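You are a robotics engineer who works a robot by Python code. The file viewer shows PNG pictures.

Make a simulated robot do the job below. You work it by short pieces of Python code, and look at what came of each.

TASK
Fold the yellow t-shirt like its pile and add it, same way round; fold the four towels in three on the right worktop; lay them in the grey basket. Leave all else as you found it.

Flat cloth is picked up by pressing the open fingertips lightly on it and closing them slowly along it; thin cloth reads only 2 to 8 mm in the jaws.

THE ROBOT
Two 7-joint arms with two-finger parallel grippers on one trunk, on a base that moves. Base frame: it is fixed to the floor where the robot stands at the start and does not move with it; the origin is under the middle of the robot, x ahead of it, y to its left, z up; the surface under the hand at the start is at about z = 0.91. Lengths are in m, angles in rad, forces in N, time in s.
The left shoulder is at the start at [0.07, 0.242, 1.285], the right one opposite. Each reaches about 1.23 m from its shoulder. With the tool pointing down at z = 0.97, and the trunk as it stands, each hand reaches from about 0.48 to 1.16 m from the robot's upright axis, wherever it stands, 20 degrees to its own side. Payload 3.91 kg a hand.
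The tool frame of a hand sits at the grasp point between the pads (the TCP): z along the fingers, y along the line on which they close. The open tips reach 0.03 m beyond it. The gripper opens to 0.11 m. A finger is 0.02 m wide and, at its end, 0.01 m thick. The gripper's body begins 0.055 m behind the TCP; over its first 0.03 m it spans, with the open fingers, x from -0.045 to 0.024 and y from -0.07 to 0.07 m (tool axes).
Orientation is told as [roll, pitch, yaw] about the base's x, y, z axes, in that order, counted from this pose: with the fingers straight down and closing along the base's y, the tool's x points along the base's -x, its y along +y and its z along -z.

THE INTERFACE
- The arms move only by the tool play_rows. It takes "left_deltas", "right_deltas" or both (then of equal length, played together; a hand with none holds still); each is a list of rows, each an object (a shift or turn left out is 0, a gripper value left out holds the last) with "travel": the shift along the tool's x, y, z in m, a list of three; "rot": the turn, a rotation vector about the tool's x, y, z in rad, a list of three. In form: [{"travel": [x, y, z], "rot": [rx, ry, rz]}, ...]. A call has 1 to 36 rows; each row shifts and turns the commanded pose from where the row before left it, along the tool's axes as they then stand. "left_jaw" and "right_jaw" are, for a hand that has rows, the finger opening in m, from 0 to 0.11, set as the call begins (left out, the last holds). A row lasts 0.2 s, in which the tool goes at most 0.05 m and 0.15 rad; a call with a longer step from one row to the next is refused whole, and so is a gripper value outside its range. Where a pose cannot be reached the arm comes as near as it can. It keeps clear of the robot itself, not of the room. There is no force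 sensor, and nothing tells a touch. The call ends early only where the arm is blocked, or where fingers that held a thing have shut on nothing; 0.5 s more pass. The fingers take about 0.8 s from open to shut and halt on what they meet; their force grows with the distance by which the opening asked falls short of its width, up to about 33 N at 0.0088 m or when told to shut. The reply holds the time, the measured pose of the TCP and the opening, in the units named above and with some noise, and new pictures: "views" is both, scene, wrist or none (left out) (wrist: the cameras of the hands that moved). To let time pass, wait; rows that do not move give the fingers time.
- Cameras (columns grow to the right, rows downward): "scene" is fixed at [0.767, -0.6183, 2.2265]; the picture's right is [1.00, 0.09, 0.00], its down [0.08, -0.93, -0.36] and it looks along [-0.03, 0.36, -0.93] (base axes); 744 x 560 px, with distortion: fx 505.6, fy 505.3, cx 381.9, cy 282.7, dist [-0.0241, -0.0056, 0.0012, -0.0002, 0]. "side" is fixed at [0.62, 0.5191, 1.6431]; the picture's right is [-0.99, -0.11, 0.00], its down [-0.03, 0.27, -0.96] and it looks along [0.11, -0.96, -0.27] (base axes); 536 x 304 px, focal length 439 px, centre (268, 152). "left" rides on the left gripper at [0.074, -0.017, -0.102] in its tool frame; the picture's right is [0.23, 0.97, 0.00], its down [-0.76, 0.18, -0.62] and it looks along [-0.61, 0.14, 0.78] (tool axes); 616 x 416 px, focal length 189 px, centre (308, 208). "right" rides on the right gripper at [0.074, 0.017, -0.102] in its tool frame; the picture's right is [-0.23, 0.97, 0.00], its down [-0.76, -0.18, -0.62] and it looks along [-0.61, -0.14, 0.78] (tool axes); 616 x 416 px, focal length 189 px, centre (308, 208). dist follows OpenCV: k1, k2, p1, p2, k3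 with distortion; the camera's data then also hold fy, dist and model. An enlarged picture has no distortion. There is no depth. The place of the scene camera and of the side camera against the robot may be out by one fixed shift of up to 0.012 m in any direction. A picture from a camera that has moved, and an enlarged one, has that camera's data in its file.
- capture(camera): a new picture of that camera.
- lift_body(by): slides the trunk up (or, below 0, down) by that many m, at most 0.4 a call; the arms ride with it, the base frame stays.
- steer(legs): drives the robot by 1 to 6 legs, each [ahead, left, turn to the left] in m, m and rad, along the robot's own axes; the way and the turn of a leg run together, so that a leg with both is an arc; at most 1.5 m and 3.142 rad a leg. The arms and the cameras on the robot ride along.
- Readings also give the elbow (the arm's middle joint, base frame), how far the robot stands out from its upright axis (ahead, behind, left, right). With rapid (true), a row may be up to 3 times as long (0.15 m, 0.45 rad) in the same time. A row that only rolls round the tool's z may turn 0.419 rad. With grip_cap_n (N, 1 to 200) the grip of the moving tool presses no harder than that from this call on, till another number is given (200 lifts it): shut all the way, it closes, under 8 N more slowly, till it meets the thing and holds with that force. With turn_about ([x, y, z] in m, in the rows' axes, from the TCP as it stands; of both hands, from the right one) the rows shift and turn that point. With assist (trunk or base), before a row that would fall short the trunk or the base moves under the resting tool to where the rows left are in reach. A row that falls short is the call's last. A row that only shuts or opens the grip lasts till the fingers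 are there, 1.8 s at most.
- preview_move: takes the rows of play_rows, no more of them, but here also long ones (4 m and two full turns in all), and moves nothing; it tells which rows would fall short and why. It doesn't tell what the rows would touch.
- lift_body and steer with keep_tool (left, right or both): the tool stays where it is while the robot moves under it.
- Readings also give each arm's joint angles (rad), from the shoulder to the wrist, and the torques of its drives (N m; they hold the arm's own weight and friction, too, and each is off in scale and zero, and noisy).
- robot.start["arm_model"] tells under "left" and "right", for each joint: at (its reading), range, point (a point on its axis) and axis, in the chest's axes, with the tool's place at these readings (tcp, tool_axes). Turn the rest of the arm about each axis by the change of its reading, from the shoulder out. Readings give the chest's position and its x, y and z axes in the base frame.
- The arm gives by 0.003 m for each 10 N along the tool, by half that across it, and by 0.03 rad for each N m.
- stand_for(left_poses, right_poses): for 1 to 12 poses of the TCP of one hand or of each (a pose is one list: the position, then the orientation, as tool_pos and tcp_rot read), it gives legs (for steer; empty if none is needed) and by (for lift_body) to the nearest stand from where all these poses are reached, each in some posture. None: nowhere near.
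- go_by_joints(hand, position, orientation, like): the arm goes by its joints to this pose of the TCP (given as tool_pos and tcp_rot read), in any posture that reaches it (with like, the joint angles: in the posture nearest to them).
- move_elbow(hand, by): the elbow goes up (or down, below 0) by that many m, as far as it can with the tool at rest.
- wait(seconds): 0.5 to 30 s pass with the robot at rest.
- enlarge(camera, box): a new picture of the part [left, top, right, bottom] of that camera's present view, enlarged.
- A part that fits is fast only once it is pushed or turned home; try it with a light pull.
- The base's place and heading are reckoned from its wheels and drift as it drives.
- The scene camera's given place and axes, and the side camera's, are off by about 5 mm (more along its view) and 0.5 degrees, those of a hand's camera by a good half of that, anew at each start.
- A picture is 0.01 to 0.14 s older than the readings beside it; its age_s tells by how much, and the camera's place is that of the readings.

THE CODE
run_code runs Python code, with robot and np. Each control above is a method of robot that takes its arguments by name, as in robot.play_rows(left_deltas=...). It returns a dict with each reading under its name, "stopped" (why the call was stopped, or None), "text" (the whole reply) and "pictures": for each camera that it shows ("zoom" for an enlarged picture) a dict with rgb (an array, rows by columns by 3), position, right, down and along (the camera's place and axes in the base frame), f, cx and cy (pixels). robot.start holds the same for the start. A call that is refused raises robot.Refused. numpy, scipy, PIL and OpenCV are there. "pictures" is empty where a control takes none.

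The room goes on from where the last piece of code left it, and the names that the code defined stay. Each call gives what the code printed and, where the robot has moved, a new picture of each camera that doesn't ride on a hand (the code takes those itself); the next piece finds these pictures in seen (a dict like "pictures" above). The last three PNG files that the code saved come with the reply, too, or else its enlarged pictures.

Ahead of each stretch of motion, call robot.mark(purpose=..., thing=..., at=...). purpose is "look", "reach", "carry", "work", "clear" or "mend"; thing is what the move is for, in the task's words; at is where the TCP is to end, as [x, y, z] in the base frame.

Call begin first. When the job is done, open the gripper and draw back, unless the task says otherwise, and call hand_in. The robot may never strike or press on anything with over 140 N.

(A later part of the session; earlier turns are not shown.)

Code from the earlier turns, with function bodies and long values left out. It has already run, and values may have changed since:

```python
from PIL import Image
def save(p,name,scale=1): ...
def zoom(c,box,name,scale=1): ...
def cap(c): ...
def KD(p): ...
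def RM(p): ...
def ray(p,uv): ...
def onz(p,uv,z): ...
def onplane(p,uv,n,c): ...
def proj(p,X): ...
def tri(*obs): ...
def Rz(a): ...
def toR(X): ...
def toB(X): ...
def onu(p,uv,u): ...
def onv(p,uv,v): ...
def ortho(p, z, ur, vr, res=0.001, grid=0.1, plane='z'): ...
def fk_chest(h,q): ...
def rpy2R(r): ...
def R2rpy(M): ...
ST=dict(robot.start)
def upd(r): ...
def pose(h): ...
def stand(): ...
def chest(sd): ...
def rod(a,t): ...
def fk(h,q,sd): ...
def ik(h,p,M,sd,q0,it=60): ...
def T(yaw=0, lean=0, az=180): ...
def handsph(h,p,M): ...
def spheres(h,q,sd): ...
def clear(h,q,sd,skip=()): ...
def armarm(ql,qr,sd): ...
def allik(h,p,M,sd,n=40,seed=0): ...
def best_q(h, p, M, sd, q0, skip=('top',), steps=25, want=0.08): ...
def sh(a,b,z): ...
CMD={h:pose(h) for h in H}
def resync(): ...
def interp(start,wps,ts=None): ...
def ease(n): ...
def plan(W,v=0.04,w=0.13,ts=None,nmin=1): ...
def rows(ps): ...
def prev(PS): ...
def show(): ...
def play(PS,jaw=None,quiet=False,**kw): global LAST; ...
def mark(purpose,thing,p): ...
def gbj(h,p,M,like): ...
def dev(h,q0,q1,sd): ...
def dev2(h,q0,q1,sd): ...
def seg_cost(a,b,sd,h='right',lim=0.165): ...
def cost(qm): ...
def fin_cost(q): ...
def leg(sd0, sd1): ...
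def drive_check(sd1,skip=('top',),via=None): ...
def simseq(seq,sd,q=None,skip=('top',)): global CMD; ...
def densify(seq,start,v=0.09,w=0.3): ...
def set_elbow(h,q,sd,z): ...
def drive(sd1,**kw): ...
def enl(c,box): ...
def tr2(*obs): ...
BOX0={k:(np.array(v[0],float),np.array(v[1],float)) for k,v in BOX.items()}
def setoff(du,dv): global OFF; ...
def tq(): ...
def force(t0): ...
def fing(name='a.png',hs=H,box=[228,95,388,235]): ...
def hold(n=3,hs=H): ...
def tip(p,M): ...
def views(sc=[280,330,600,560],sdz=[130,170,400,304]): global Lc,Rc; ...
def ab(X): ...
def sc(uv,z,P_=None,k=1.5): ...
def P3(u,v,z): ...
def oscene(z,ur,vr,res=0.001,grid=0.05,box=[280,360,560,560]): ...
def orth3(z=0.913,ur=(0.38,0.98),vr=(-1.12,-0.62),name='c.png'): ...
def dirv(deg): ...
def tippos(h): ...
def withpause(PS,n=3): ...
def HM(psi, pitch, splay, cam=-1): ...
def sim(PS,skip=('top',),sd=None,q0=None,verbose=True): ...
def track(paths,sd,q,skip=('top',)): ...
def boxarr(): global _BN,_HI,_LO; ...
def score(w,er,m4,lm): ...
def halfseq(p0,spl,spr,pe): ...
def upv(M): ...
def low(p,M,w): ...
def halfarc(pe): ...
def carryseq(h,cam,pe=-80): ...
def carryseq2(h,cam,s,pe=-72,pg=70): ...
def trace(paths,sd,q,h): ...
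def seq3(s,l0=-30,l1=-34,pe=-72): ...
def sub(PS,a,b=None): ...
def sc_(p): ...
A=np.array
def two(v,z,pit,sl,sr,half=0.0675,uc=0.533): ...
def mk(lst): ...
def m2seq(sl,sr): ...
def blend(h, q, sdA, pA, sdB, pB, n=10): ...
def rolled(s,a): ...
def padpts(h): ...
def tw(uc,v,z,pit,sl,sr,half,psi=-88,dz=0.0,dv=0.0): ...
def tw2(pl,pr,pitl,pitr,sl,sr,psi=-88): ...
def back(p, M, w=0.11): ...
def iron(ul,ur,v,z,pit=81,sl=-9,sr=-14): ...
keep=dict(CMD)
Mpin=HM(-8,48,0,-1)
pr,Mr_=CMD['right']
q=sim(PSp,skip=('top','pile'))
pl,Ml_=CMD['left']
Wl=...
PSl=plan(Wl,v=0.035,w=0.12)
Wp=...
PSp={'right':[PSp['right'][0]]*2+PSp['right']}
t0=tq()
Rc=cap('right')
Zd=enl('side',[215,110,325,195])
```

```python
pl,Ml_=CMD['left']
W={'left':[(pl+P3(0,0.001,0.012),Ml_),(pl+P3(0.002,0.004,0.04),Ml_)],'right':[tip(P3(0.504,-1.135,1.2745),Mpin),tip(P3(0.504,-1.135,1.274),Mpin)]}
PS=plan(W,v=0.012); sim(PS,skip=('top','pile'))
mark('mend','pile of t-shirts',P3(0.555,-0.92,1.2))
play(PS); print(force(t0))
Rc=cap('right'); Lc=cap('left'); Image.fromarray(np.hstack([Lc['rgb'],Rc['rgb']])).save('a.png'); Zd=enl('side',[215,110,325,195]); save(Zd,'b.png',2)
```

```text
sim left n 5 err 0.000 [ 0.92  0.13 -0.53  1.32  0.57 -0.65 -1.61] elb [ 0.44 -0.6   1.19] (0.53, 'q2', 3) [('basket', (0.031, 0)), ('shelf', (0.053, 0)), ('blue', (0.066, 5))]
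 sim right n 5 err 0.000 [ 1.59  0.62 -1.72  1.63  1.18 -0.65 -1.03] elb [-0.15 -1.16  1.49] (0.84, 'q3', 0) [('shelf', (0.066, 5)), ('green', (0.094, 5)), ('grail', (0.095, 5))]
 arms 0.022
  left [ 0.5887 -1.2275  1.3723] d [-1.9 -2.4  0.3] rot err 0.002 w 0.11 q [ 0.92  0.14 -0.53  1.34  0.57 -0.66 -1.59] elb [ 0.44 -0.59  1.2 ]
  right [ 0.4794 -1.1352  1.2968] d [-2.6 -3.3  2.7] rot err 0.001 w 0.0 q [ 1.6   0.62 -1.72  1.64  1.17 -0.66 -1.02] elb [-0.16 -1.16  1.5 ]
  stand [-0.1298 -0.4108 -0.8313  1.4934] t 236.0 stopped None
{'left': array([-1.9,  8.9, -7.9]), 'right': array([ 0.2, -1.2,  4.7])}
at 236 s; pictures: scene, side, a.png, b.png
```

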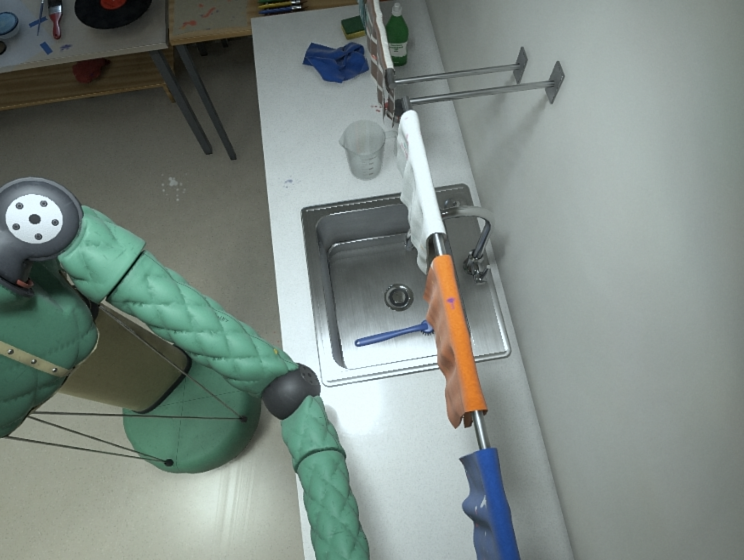

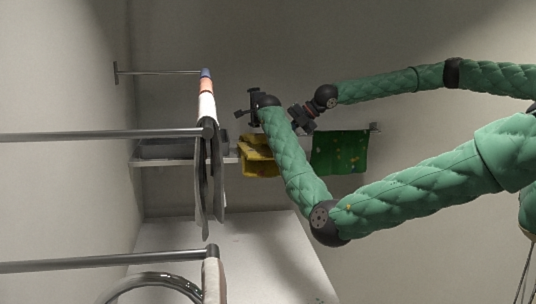

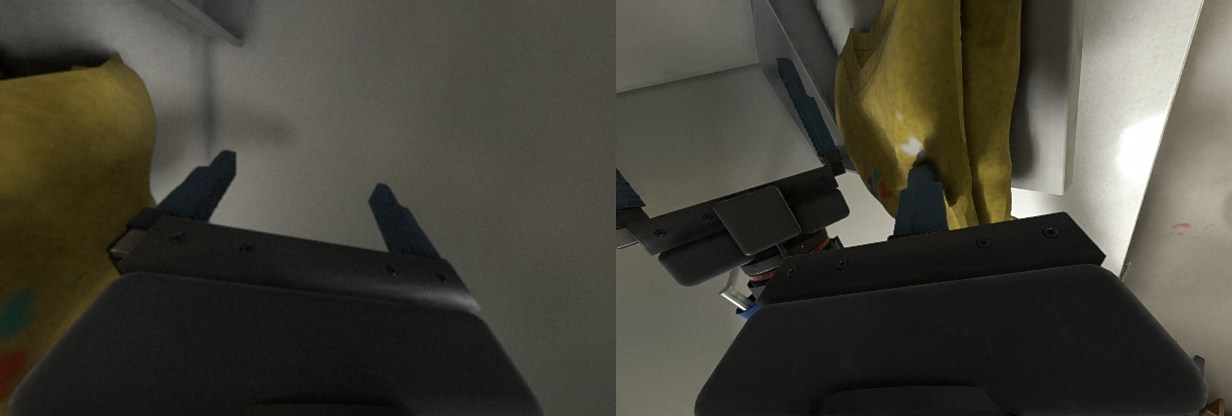

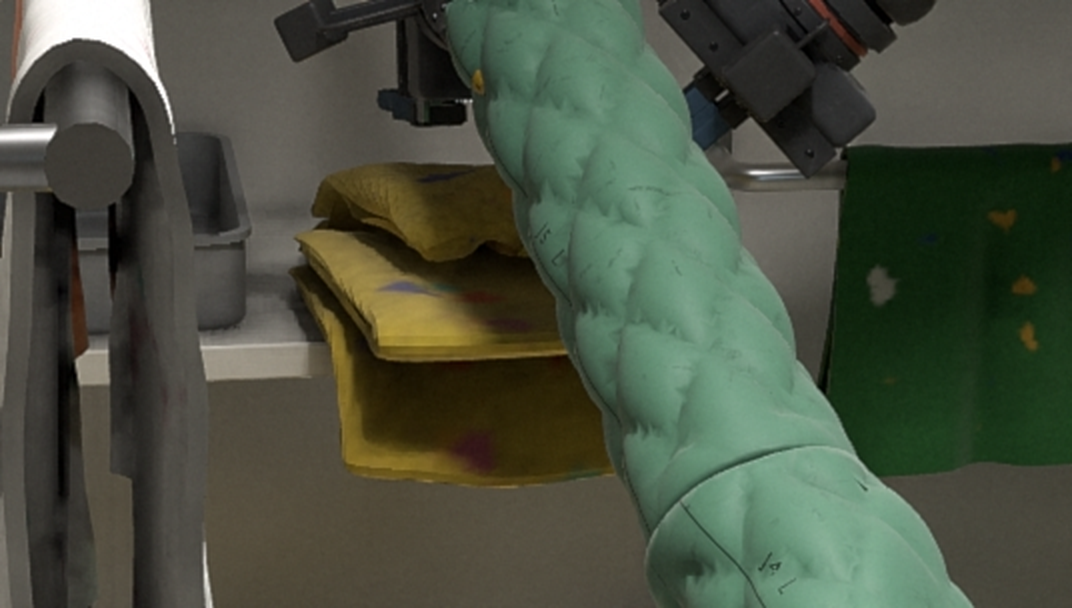

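```python
Wl={'left':[tip(P3(0.585,-1.10,1.378),HM(-88,82,-9,1)),tip(P3(0.565,-0.965,1.345),HM(-88,85,-4,1)),tip(P3(0.553,-0.93,1.27),HM(-88,92,5,1)),tip(P3(0.553,-0.94,1.21),HM(-88,98,11,1))]}
PSl=plan(Wl,v=0.035,w=0.12); q2=sim(PSl,skip=('top','pile')); prev(PSl)
print([ (p+0.03*M[:,2]-upv(M)*0.068).round(3)[1:] for p,M in PSl['left']])
```

```text
sim left n 16 err 0.000 [ 0.37  0.58 -0.43  1.78  1.98 -0.42 -2.81] elb [ 0.45 -0.26  1.07] (0.19, 'q7', 16) [('blue', (0.033, 3)), ('basket', (0.069, 0)), ('orange', (0.069, 11))]
 arms 0.022
 preview: every row is in reach
[array([-1.244,  1.3  ]), array([-1.228,  1.303]), array([-1.202,  1.306]), array([-1.171,  1.309]), array([-1.141,  1.31 ]), array([-1.111,  1.311]), array([-1.081,  1.311]), array([-1.049,  1.307]), array([-1.017,  1.301]), array([-0.987,  1.292]), array([-0.964,  1.28 ]), array([-0.949,  1.264]), array([-0.936,  1.235]), array([-0.932,  1.204]), array([-0.937,  1.176]), array([-0.944,  1.154]), array([-0.949,  1.143])]
at 236 s; pictures: scene, side
```

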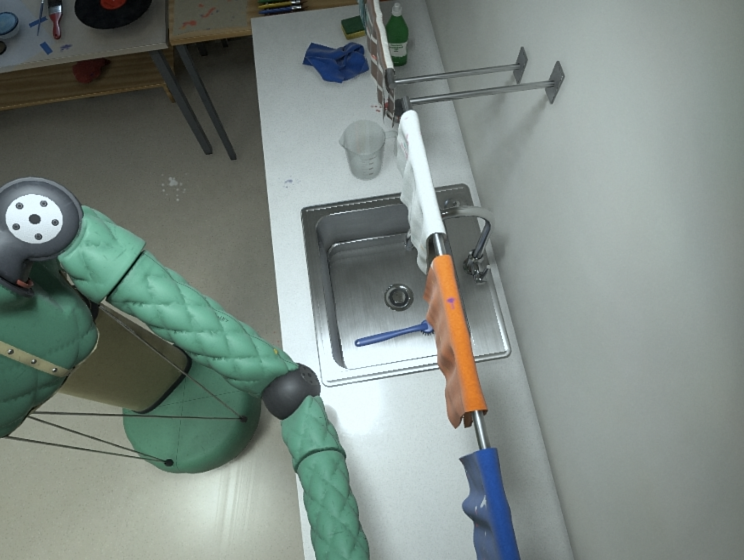

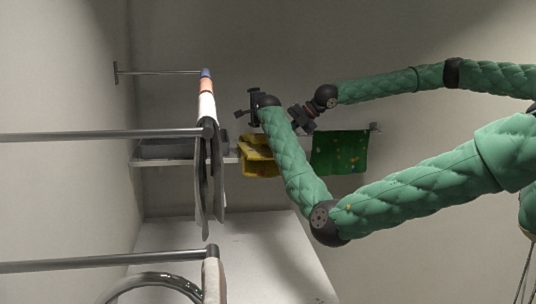

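```python
Wl={'left':[tip(P3(0.585,-1.10,1.378),HM(-88,82,-9,1)),tip(P3(0.565,-0.965,1.345),HM(-88,83,-9,1)),tip(P3(0.555,-0.93,1.27),HM(-88,85,-9,1)),tip(P3(0.555,-0.945,1.21),HM(-88,87,-9,1))]}
PSl=plan(Wl,v=0.035,w=0.12); q2=sim(PSl,skip=('top','pile'))
mark('mend','pile of t-shirts',PSl['left'][-1][0])
play(sub(PSl,0,12),quiet=True); La=enl('left',[120,20,400,270]); save(La,'c.png',1.6)
play(sub(PSl,12)); print(force(t0))
Lb=enl('left',[200,40,440,260]); save(Lb,'a.png',2); Zd=enl('side',[215,110,325,195]); save(Zd,'b.png',2)
```

```text
sim left n 16 err 0.000 [ 0.31  0.49 -0.38  1.94  0.61 -0.48 -1.57] elb [ 0.4  -0.27  1.04] (0.47, 'q4', 12) [('blue', (0.032, 3)), ('basket', (0.069, 0)), ('top*', (0.07, 16))]
 arms 0.022
  left [ 0.5472 -0.917   1.2126] d [-2.  -1.4  1. ] rot err 0.006 w 0.11 q [ 0.31  0.48 -0.37  1.95  0.62 -0.49 -1.58] elb [ 0.39 -0.27  1.04]
  right [ 0.4801 -1.1342  1.2967] d [-1.8 -2.3  2.6] rot err 0.003 w 0.0 q [ 1.59  0.62 -1.72  1.63  1.18 -0.65 -1.03] elb [-0.16 -1.16  1.5 ]
  stand [-0.1298 -0.4108 -0.8313  1.494 ] t 240.8 stopped None
{'left': array([ 13.9, -66.2,   9.7]), 'right': array([-1.4, -0.4,  4.6])}
at 241 s; pictures: scene, side, c.png, a.png, b.png
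```

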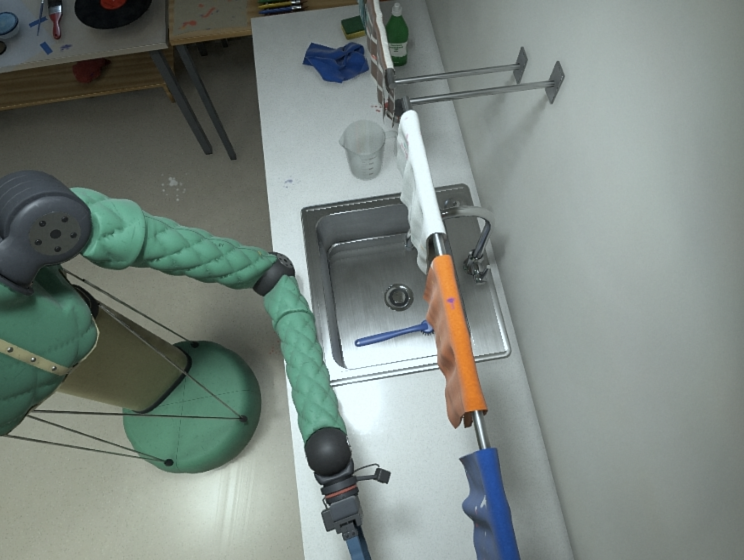

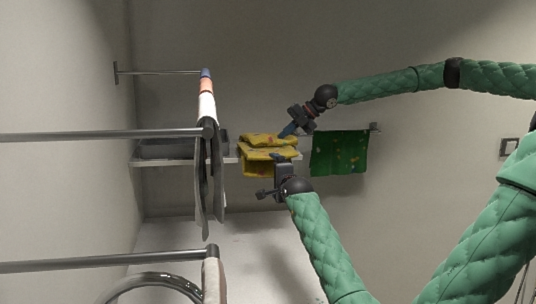

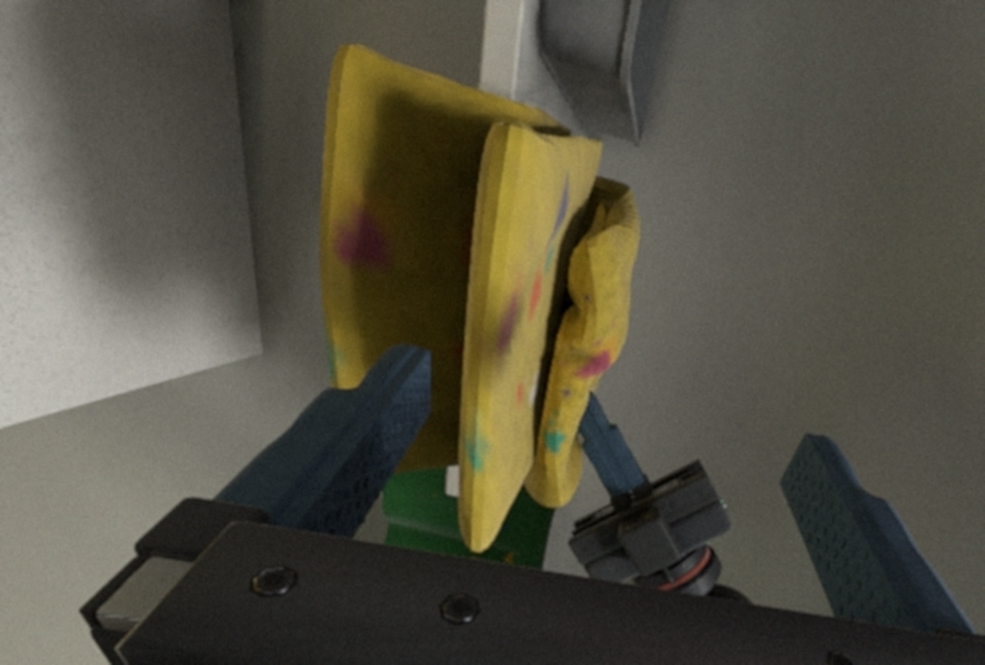

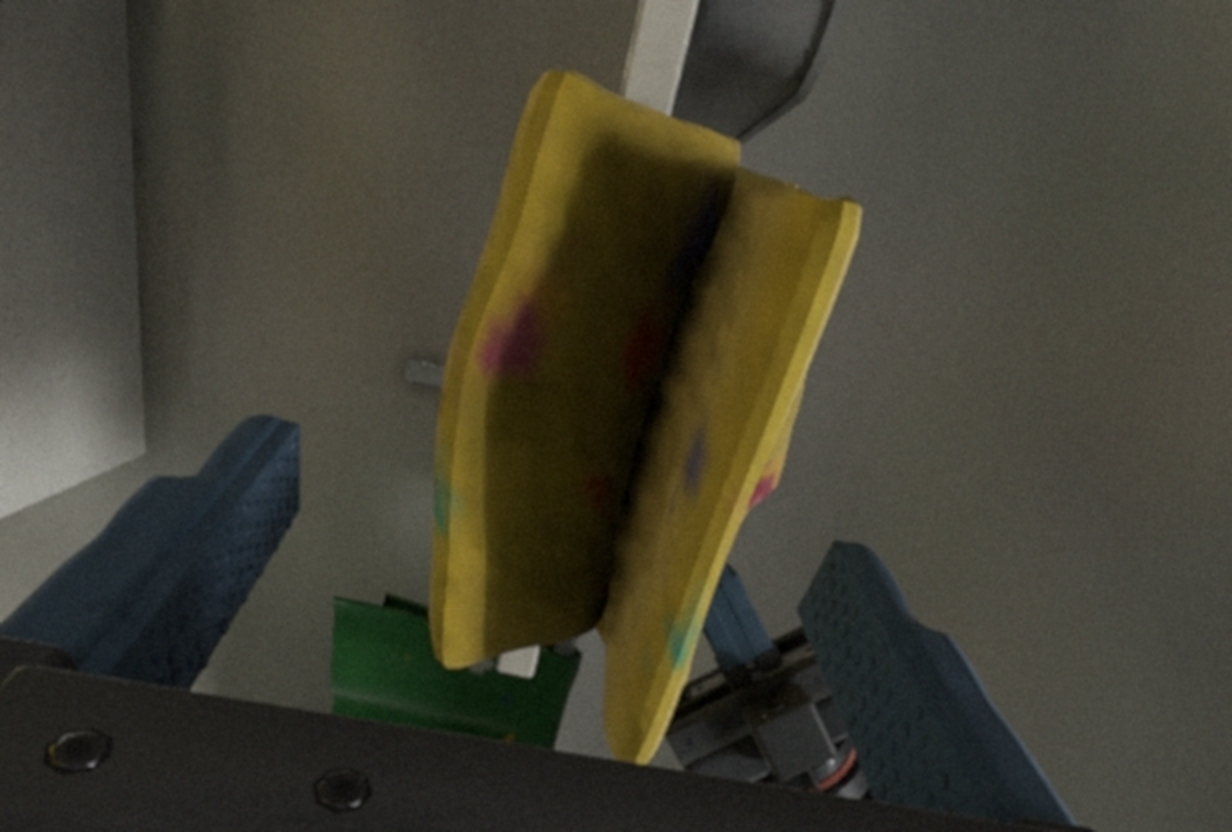

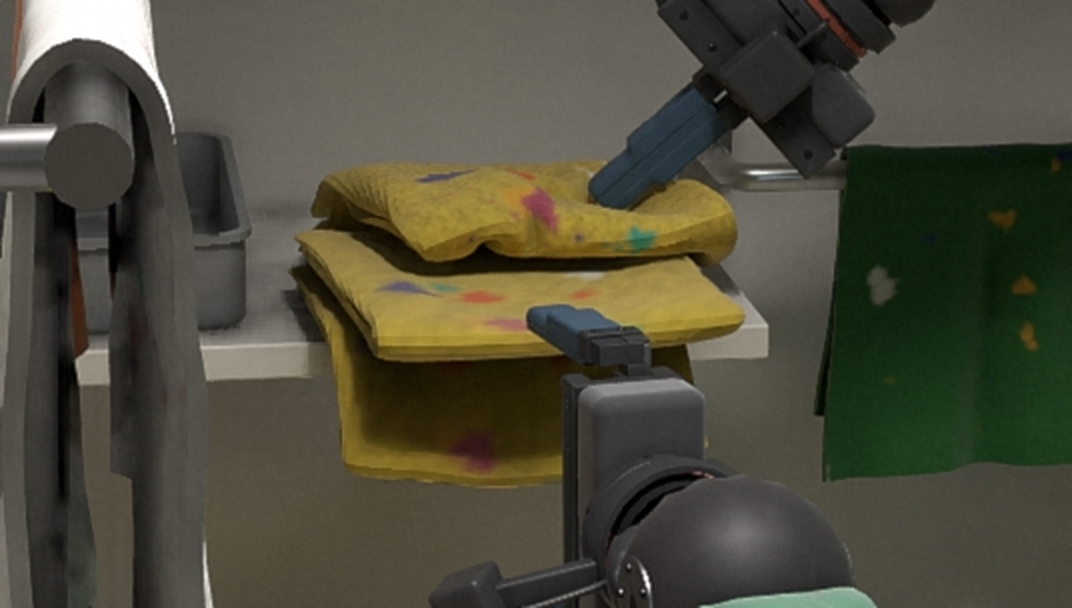

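```python
for nm,a,b in [('bot +u corner',(348,45),(560,72)),('bot teal',(333,357),(442,505)),('bot pink',(362,240),(510,342)),('mid +u corner',(510,123),(848,203)),('mid -u corner',(478,550),(640,762)),('mid teal',(477,455),(682,640)),('new pink',(595,365),(762,490)),('shelf corner',(447,492),(503,674))]:
    print(nm,tr2((La,A(a)/1.6),(Lb,A(b)/2)))
print('bot -u corner',onu(Lb,A([450,666])/2,0.47),'lowest',[onu(Lb,A(uv)/2,u_).round(3) for uv,u_ in [((440,390),0.565),((436,460),0.54)]])
print('new teal',onu(La,A([555,440])/1.6,0.497),'new +u',onu(La,A([585,245])/1.6,0.61))
```

```text
bot +u corner (array([ 0.6383, -1.0073,  1.1856]), [0.0003, 0.0003])
bot teal (array([ 0.5274, -1.0149,  1.173 ]), [0.0007, 0.0007])
bot pink (array([ 0.5778, -1.0183,  1.1844]), [0.0008, 0.0008])
mid +u corner (array([ 0.6246, -0.9751,  1.2513]), [0.0006, 0.0006])
mid -u corner (array([ 0.4604, -0.9934,  1.253 ]), [0.0013, 0.0013])
mid teal (array([ 0.513 , -0.9832,  1.2502]), [0.0006, 0.0006])
new pink (array([ 0.5411, -1.071 ,  1.2848]), [0.0007, 0.0007])
shelf corner (array([ 0.4278, -1.0917,  1.2033]), [0.0014, 0.0014])
bot -u corner [ 0.47   -1.0159  1.184 ] lowest [array([ 0.565, -0.988,  1.172]), array([ 0.54 , -1.015,  1.169])]
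new teal [ 0.497  -1.0589  1.2721] new +u [ 0.61   -0.3774  1.3522]
at 241 s; pictures: none, as the robot has not moved
```

```python
MLp=HM(-86,89,-9,1)
mark('mend','pile of t-shirts',P3(0.548,-1.005,1.24))
play(plan({'left':[tip(P3(0.552,-0.975,1.2125),MLp),tip(P3(0.553,-1.034,1.2125),MLp)]},v=0.018),quiet=True)
Lb=enl('left',[200,40,440,260]); save(Lb,'a.png',1.5)
for w_,z in [(0.085,1.2235),(0.062,1.234),(0.045,1.2415)]:
    PS=plan({'left':[tip(P3(0.553,-1.034,z),MLp)]},v=0.02,nmin=2); play(PS,jaw=w_,quiet=True,grip_cap_n=12)
show()
Lb=enl('left',[200,40,440,260]); save(Lb,'c.png',1.5); Zd=enl('side',[215,110,325,195]); save(Zd,'b.png',2)
```

```text
left [ 0.5433 -1.0065  1.2429] d [-3.  -1.8  0.9] rot err 0.002 w 0.0731 q [ 0.43  0.31 -0.39  1.83  0.5  -0.52 -1.58] elb [ 0.37 -0.38  1.04]
  right [ 0.4799 -1.1351  1.2966] d [-2.  -3.2  2.5] rot err 0.004 w 0.0 q [ 1.59  0.62 -1.72  1.64  1.17 -0.65 -1.02] elb [-0.16 -1.16  1.5 ]
  stand [-0.1298 -0.4108 -0.8313  1.4937] t 245.7 stopped None
at 246 s; pictures: scene, side, a.png, c.png, b.png
```

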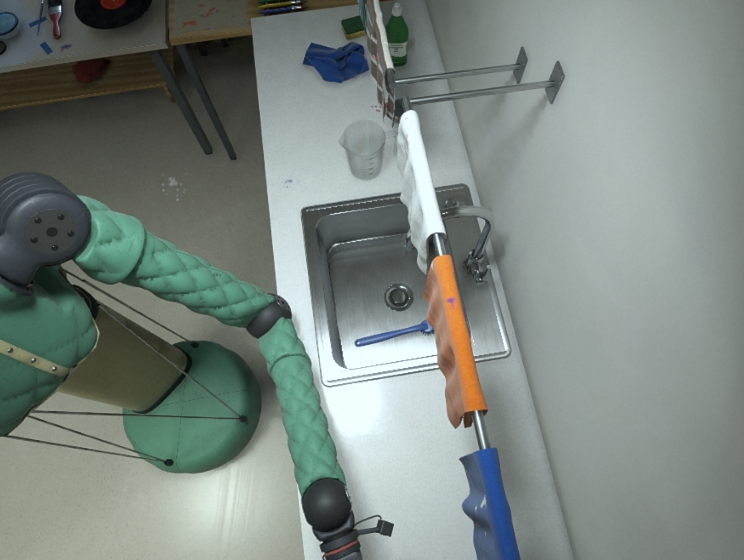

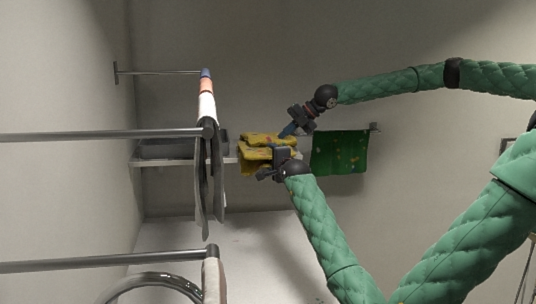

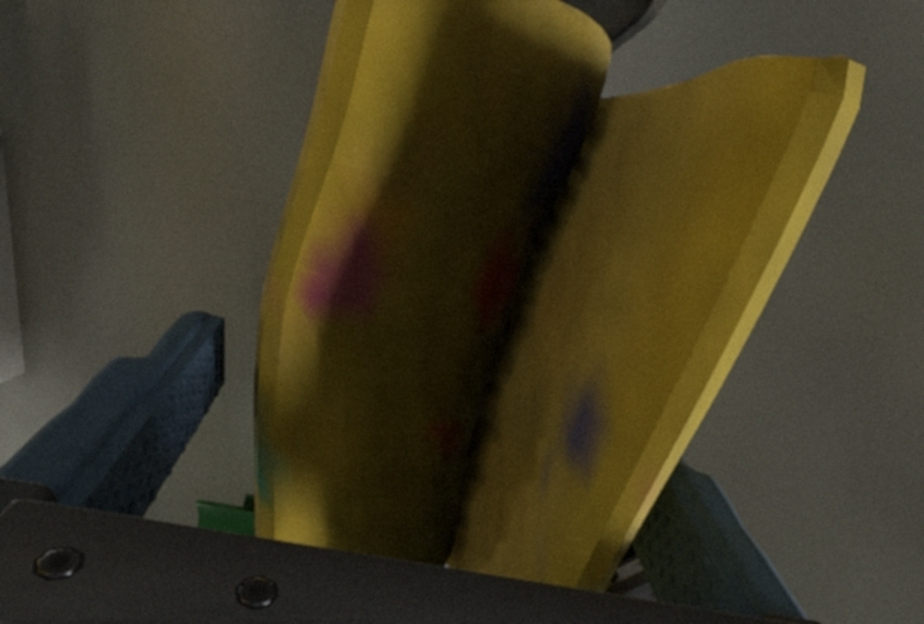

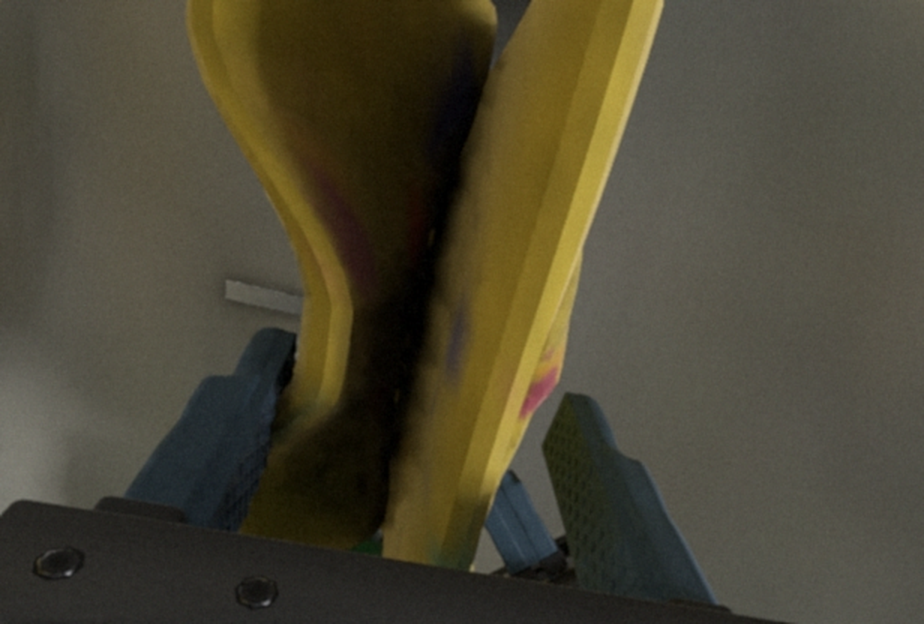

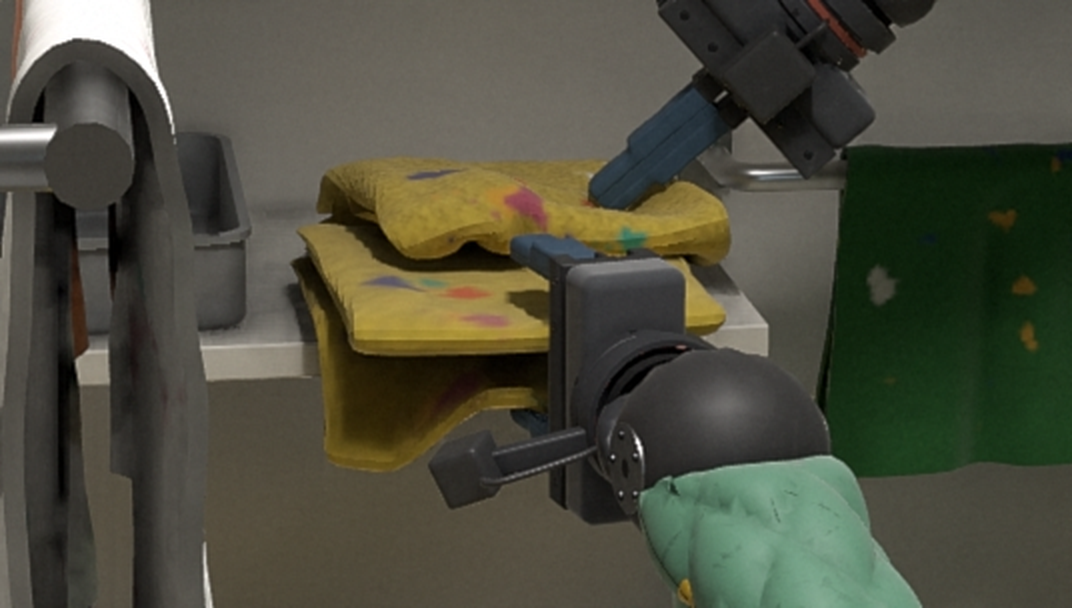

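```python
PS=plan({'left':[tip(P3(0.551,-1.022,1.2435),MLp)]},v=0.004); PS={'left':PS['left']+[PS['left'][-1]]*4}
play(PS,jaw=0.0,grip_cap_n=12)
Lb=enl('left',[160,0,440,260]); save(Lb,'a.png',1.8); Zd=enl('side',[215,110,325,195]); save(Zd,'b.png',2); Rc=cap('right'); save(Rc,'c.png',1.6)
```

```text
left [ 0.5417 -0.9955  1.2442] d [-2.6 -2.7  0.2] rot err 0.011 w 0.036 q [ 0.41  0.33 -0.38  1.86  0.49 -0.54 -1.56] elb [ 0.37 -0.37  1.03]
  right [ 0.4807 -1.1332  1.2958] d [-1.2 -1.3  1.7] rot err 0.007 w 0.0 q [ 1.59  0.62 -1.72  1.64  1.18 -0.65 -1.03] elb [-0.16 -1.16  1.5 ]
  stand [-0.1298 -0.4108 -0.8313  1.4937] t 249.6 stopped None
at 251 s; pictures: scene, side, a.png, b.png, c.png
```

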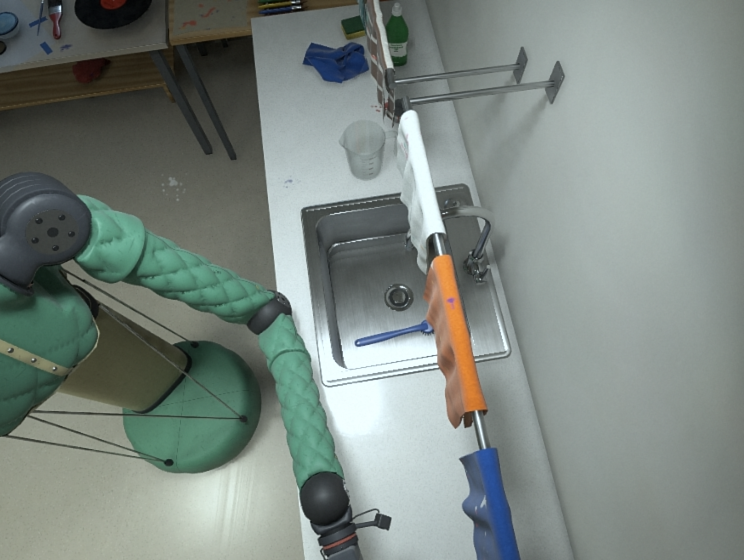

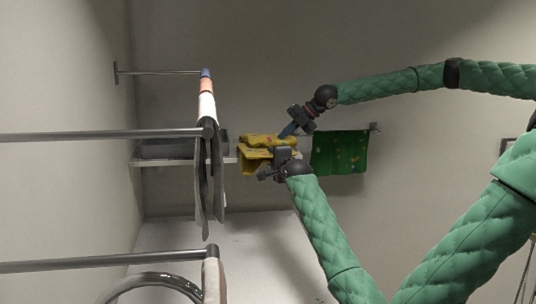

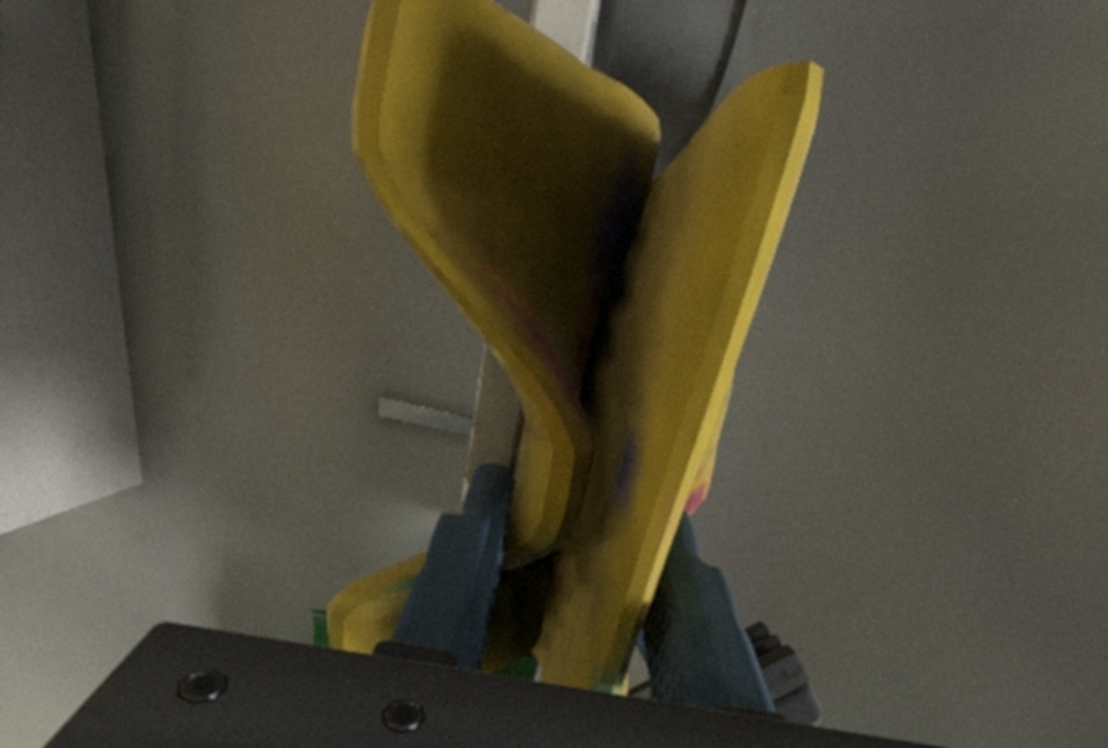

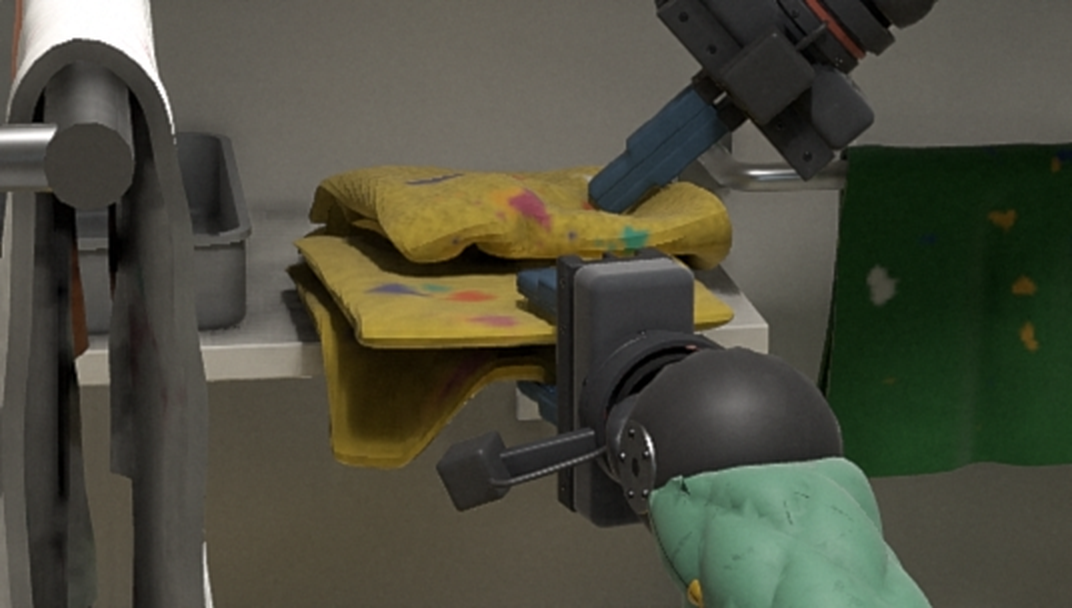

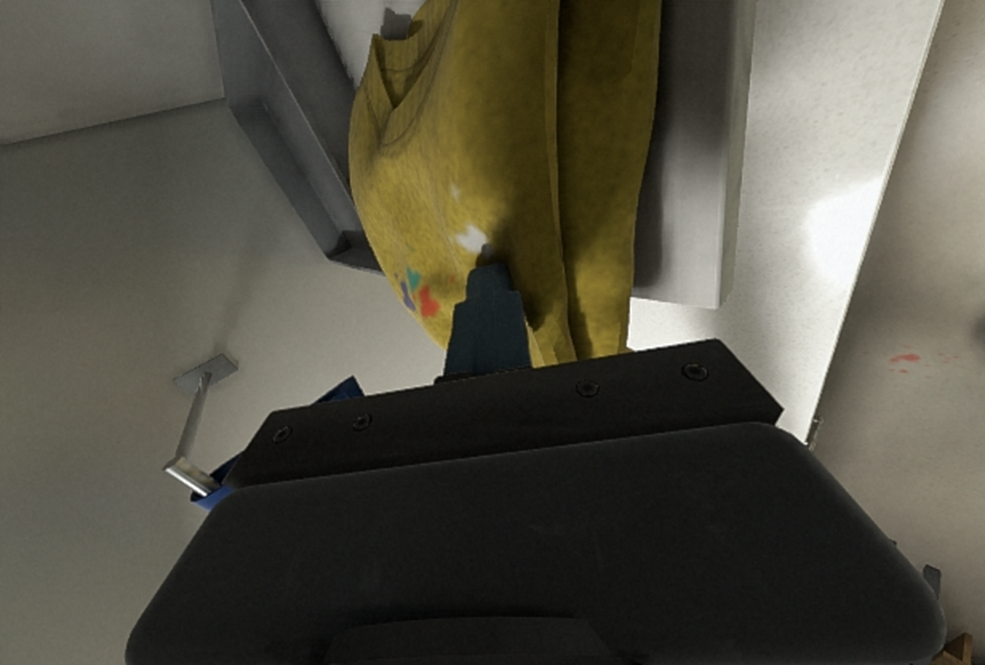

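```python
d=P3(-0.012,-0.052,0)
PS=plan({'left':[(CMD['left'][0]+d+P3(0,0,-0.002),MLp)],'right':[(CMD['right'][0]+d+P3(0,0,0.0005),Mpin)]},v=0.008); sim(PS,skip=('top','pile'))
mark('mend','pile of t-shirts',PS['left'][-1][0])
play(PS)
Lb=enl('left',[160,0,440,260]); save(Lb,'a.png',1.8); Zd=enl('side',[215,110,325,195]); save(Zd,'b.png',2); Rc=cap('right'); save(Rc,'c.png',1.6)
```

```text
sim left n 9 err 0.000 [ 0.47  0.25 -0.41  1.76  0.45 -0.52 -1.58] elb [ 0.37 -0.42  1.04] (0.65, 'q2', 9) [('top*', (0.061, 0)), ('shelf', (0.104, 9)), ('blue', (0.13, 0))]
 sim right n 9 err 0.000 [ 1.59  0.65 -1.73  1.56  1.3  -0.62 -1.19] elb [-0.17 -1.17  1.49] (0.84, 'q3', 9) [('green', (0.064, 9)), ('shelf', (0.065, 0)), ('grail', (0.067, 9))]
 arms 0.149
  left [ 0.532  -1.0411  1.2448] d [-0.3  3.7  2.8] rot err 0.011 w 0.0354 q [ 0.46  0.26 -0.4   1.78  0.47 -0.54 -1.59] elb [ 0.36 -0.41  1.04]
  right [ 0.4698 -1.1836  1.2961] d [-0.1  0.3  1.5] rot err 0.007 w 0.0 q [ 1.59  0.64 -1.72  1.56  1.3  -0.62 -1.19] elb [-0.18 -1.16  1.5 ]
  stand [-0.1298 -0.4108 -0.8313  1.4944] t 253.5 stopped None
at 255 s; pictures: scene, side, a.png, b.png, c.png
```

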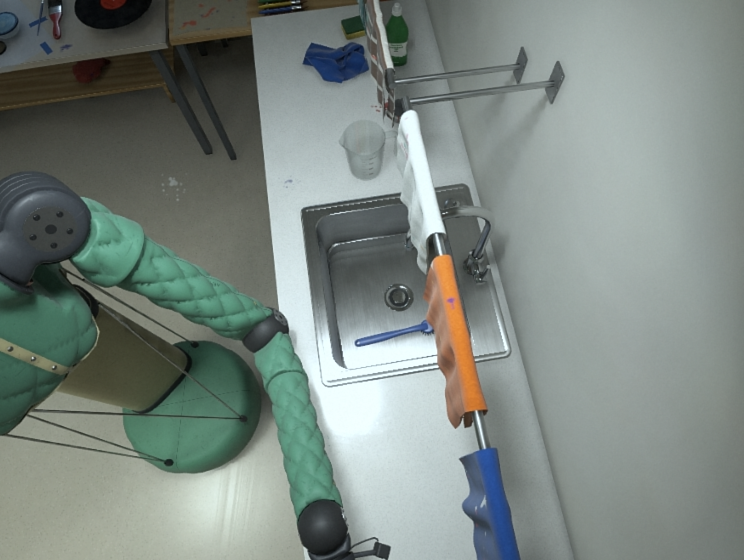

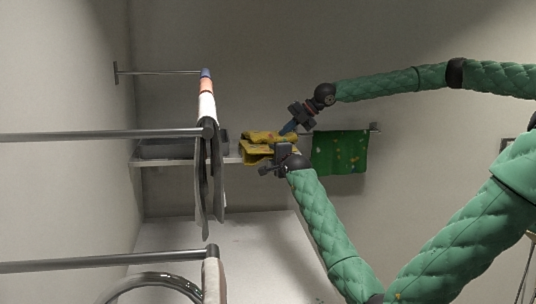

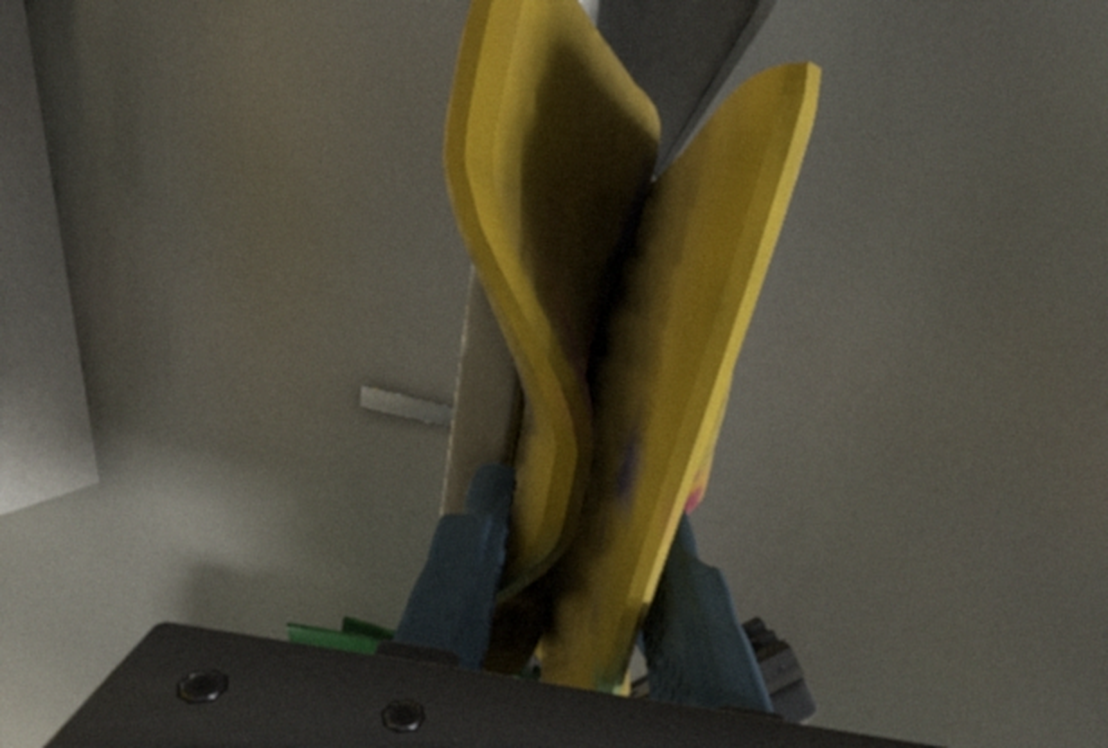

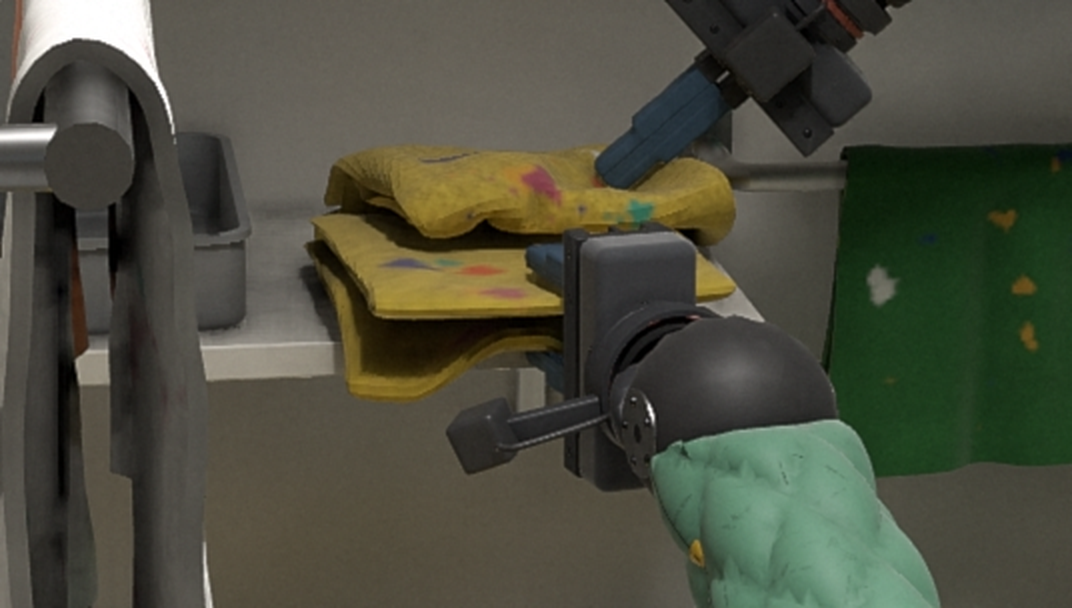

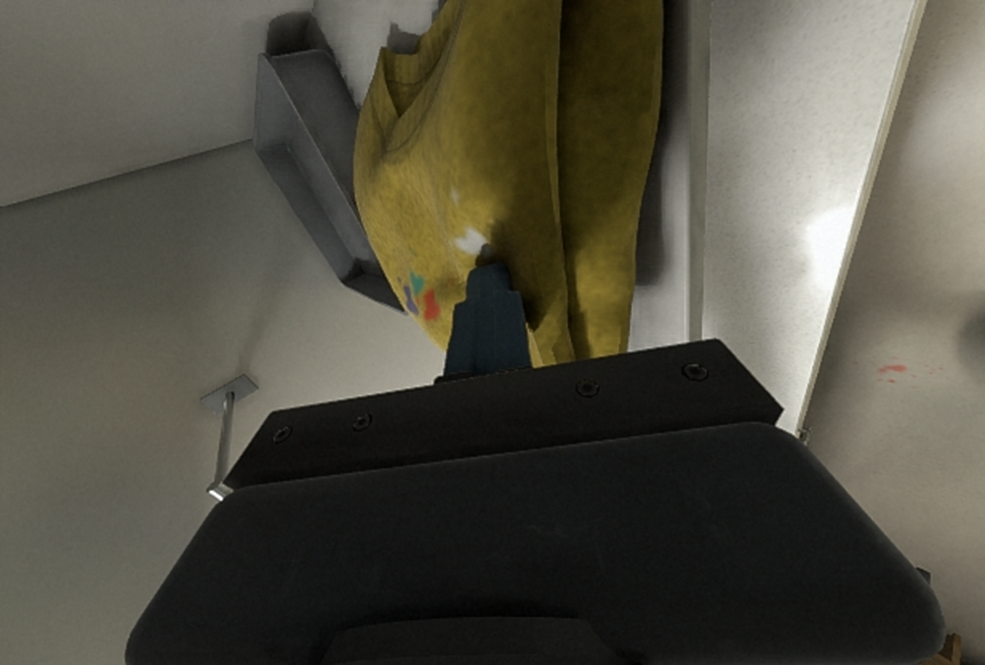

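```python
pr=tippos('right'); pl=tippos('left'); print(pr,pl)
Mpin2=HM(-8,40,0,-1)
W={'right':[tip(pr+P3(0,0,0.022),Mpin),tip(P3(0.515,-1.16,1.312),HM(-8,44,0,-1)),tip(P3(0.530,-1.146,1.30),Mpin2),tip(P3(0.530,-1.146,1.282),Mpin2)],
   'left':[tip(pl+P3(0,0.002,0.002),MLp),tip(pl+P3(0,0.003,0.006),MLp),tip(pl+P3(0,0.003,0.009),MLp),tip(pl+P3(0,0.003,0.0095),MLp)]}
PS=plan(W,v=0.015); sim(PS,skip=('top','pile'))
mark('mend','pile of t-shirts',PS['right'][-1][0])
play(PS); t0=tq()
Lb=enl('left',[160,0,440,260]); save(Lb,'a.png',1.5); Zd=enl('side',[215,110,325,195]); save(Zd,'b.png',2); Rc=cap('right'); save(Rc,'c.png',1.6)
```

```text
[ 0.492  -1.187   1.2745] [ 0.539  -1.074   1.2415]
 sim right n 11 err 0.000 [ 1.63  0.53 -1.74  1.5   1.38 -0.77 -1.18] elb [-0.11 -1.15  1.52] (0.83, 'q3', 11) [('green', (0.064, 0)), ('shelf', (0.067, 0)), ('grail', (0.067, 0))]
 sim left n 11 err 0.000 [ 0.47  0.24 -0.4   1.78  0.46 -0.54 -1.59] elb [ 0.37 -0.42  1.04] (0.64, 'q2', 0) [('top*', (0.064, 2)), ('shelf', (0.104, 0)), ('blue', (0.134, 11))]
 arms 0.103
  left [ 0.5298 -1.0439  1.2521] d [-2.4 -2.1  0.6] rot err 0.013 w 0.0357 q [ 0.47  0.25 -0.4   1.79  0.46 -0.56 -1.58] elb [ 0.36 -0.42  1.04]
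  right [ 0.5082 -1.1461  1.3047] d [-2.7 -2.8 -0.3] rot err 0.005 w 0.0 q [ 1.63  0.54 -1.73  1.51  1.37 -0.78 -1.18] elb [-0.12 -1.15  1.52]
  stand [-0.1298 -0.4108 -0.8313  1.4938] t 258.0 stopped None
at 259 s; pictures: scene, side, a.png, b.png, c.png
```

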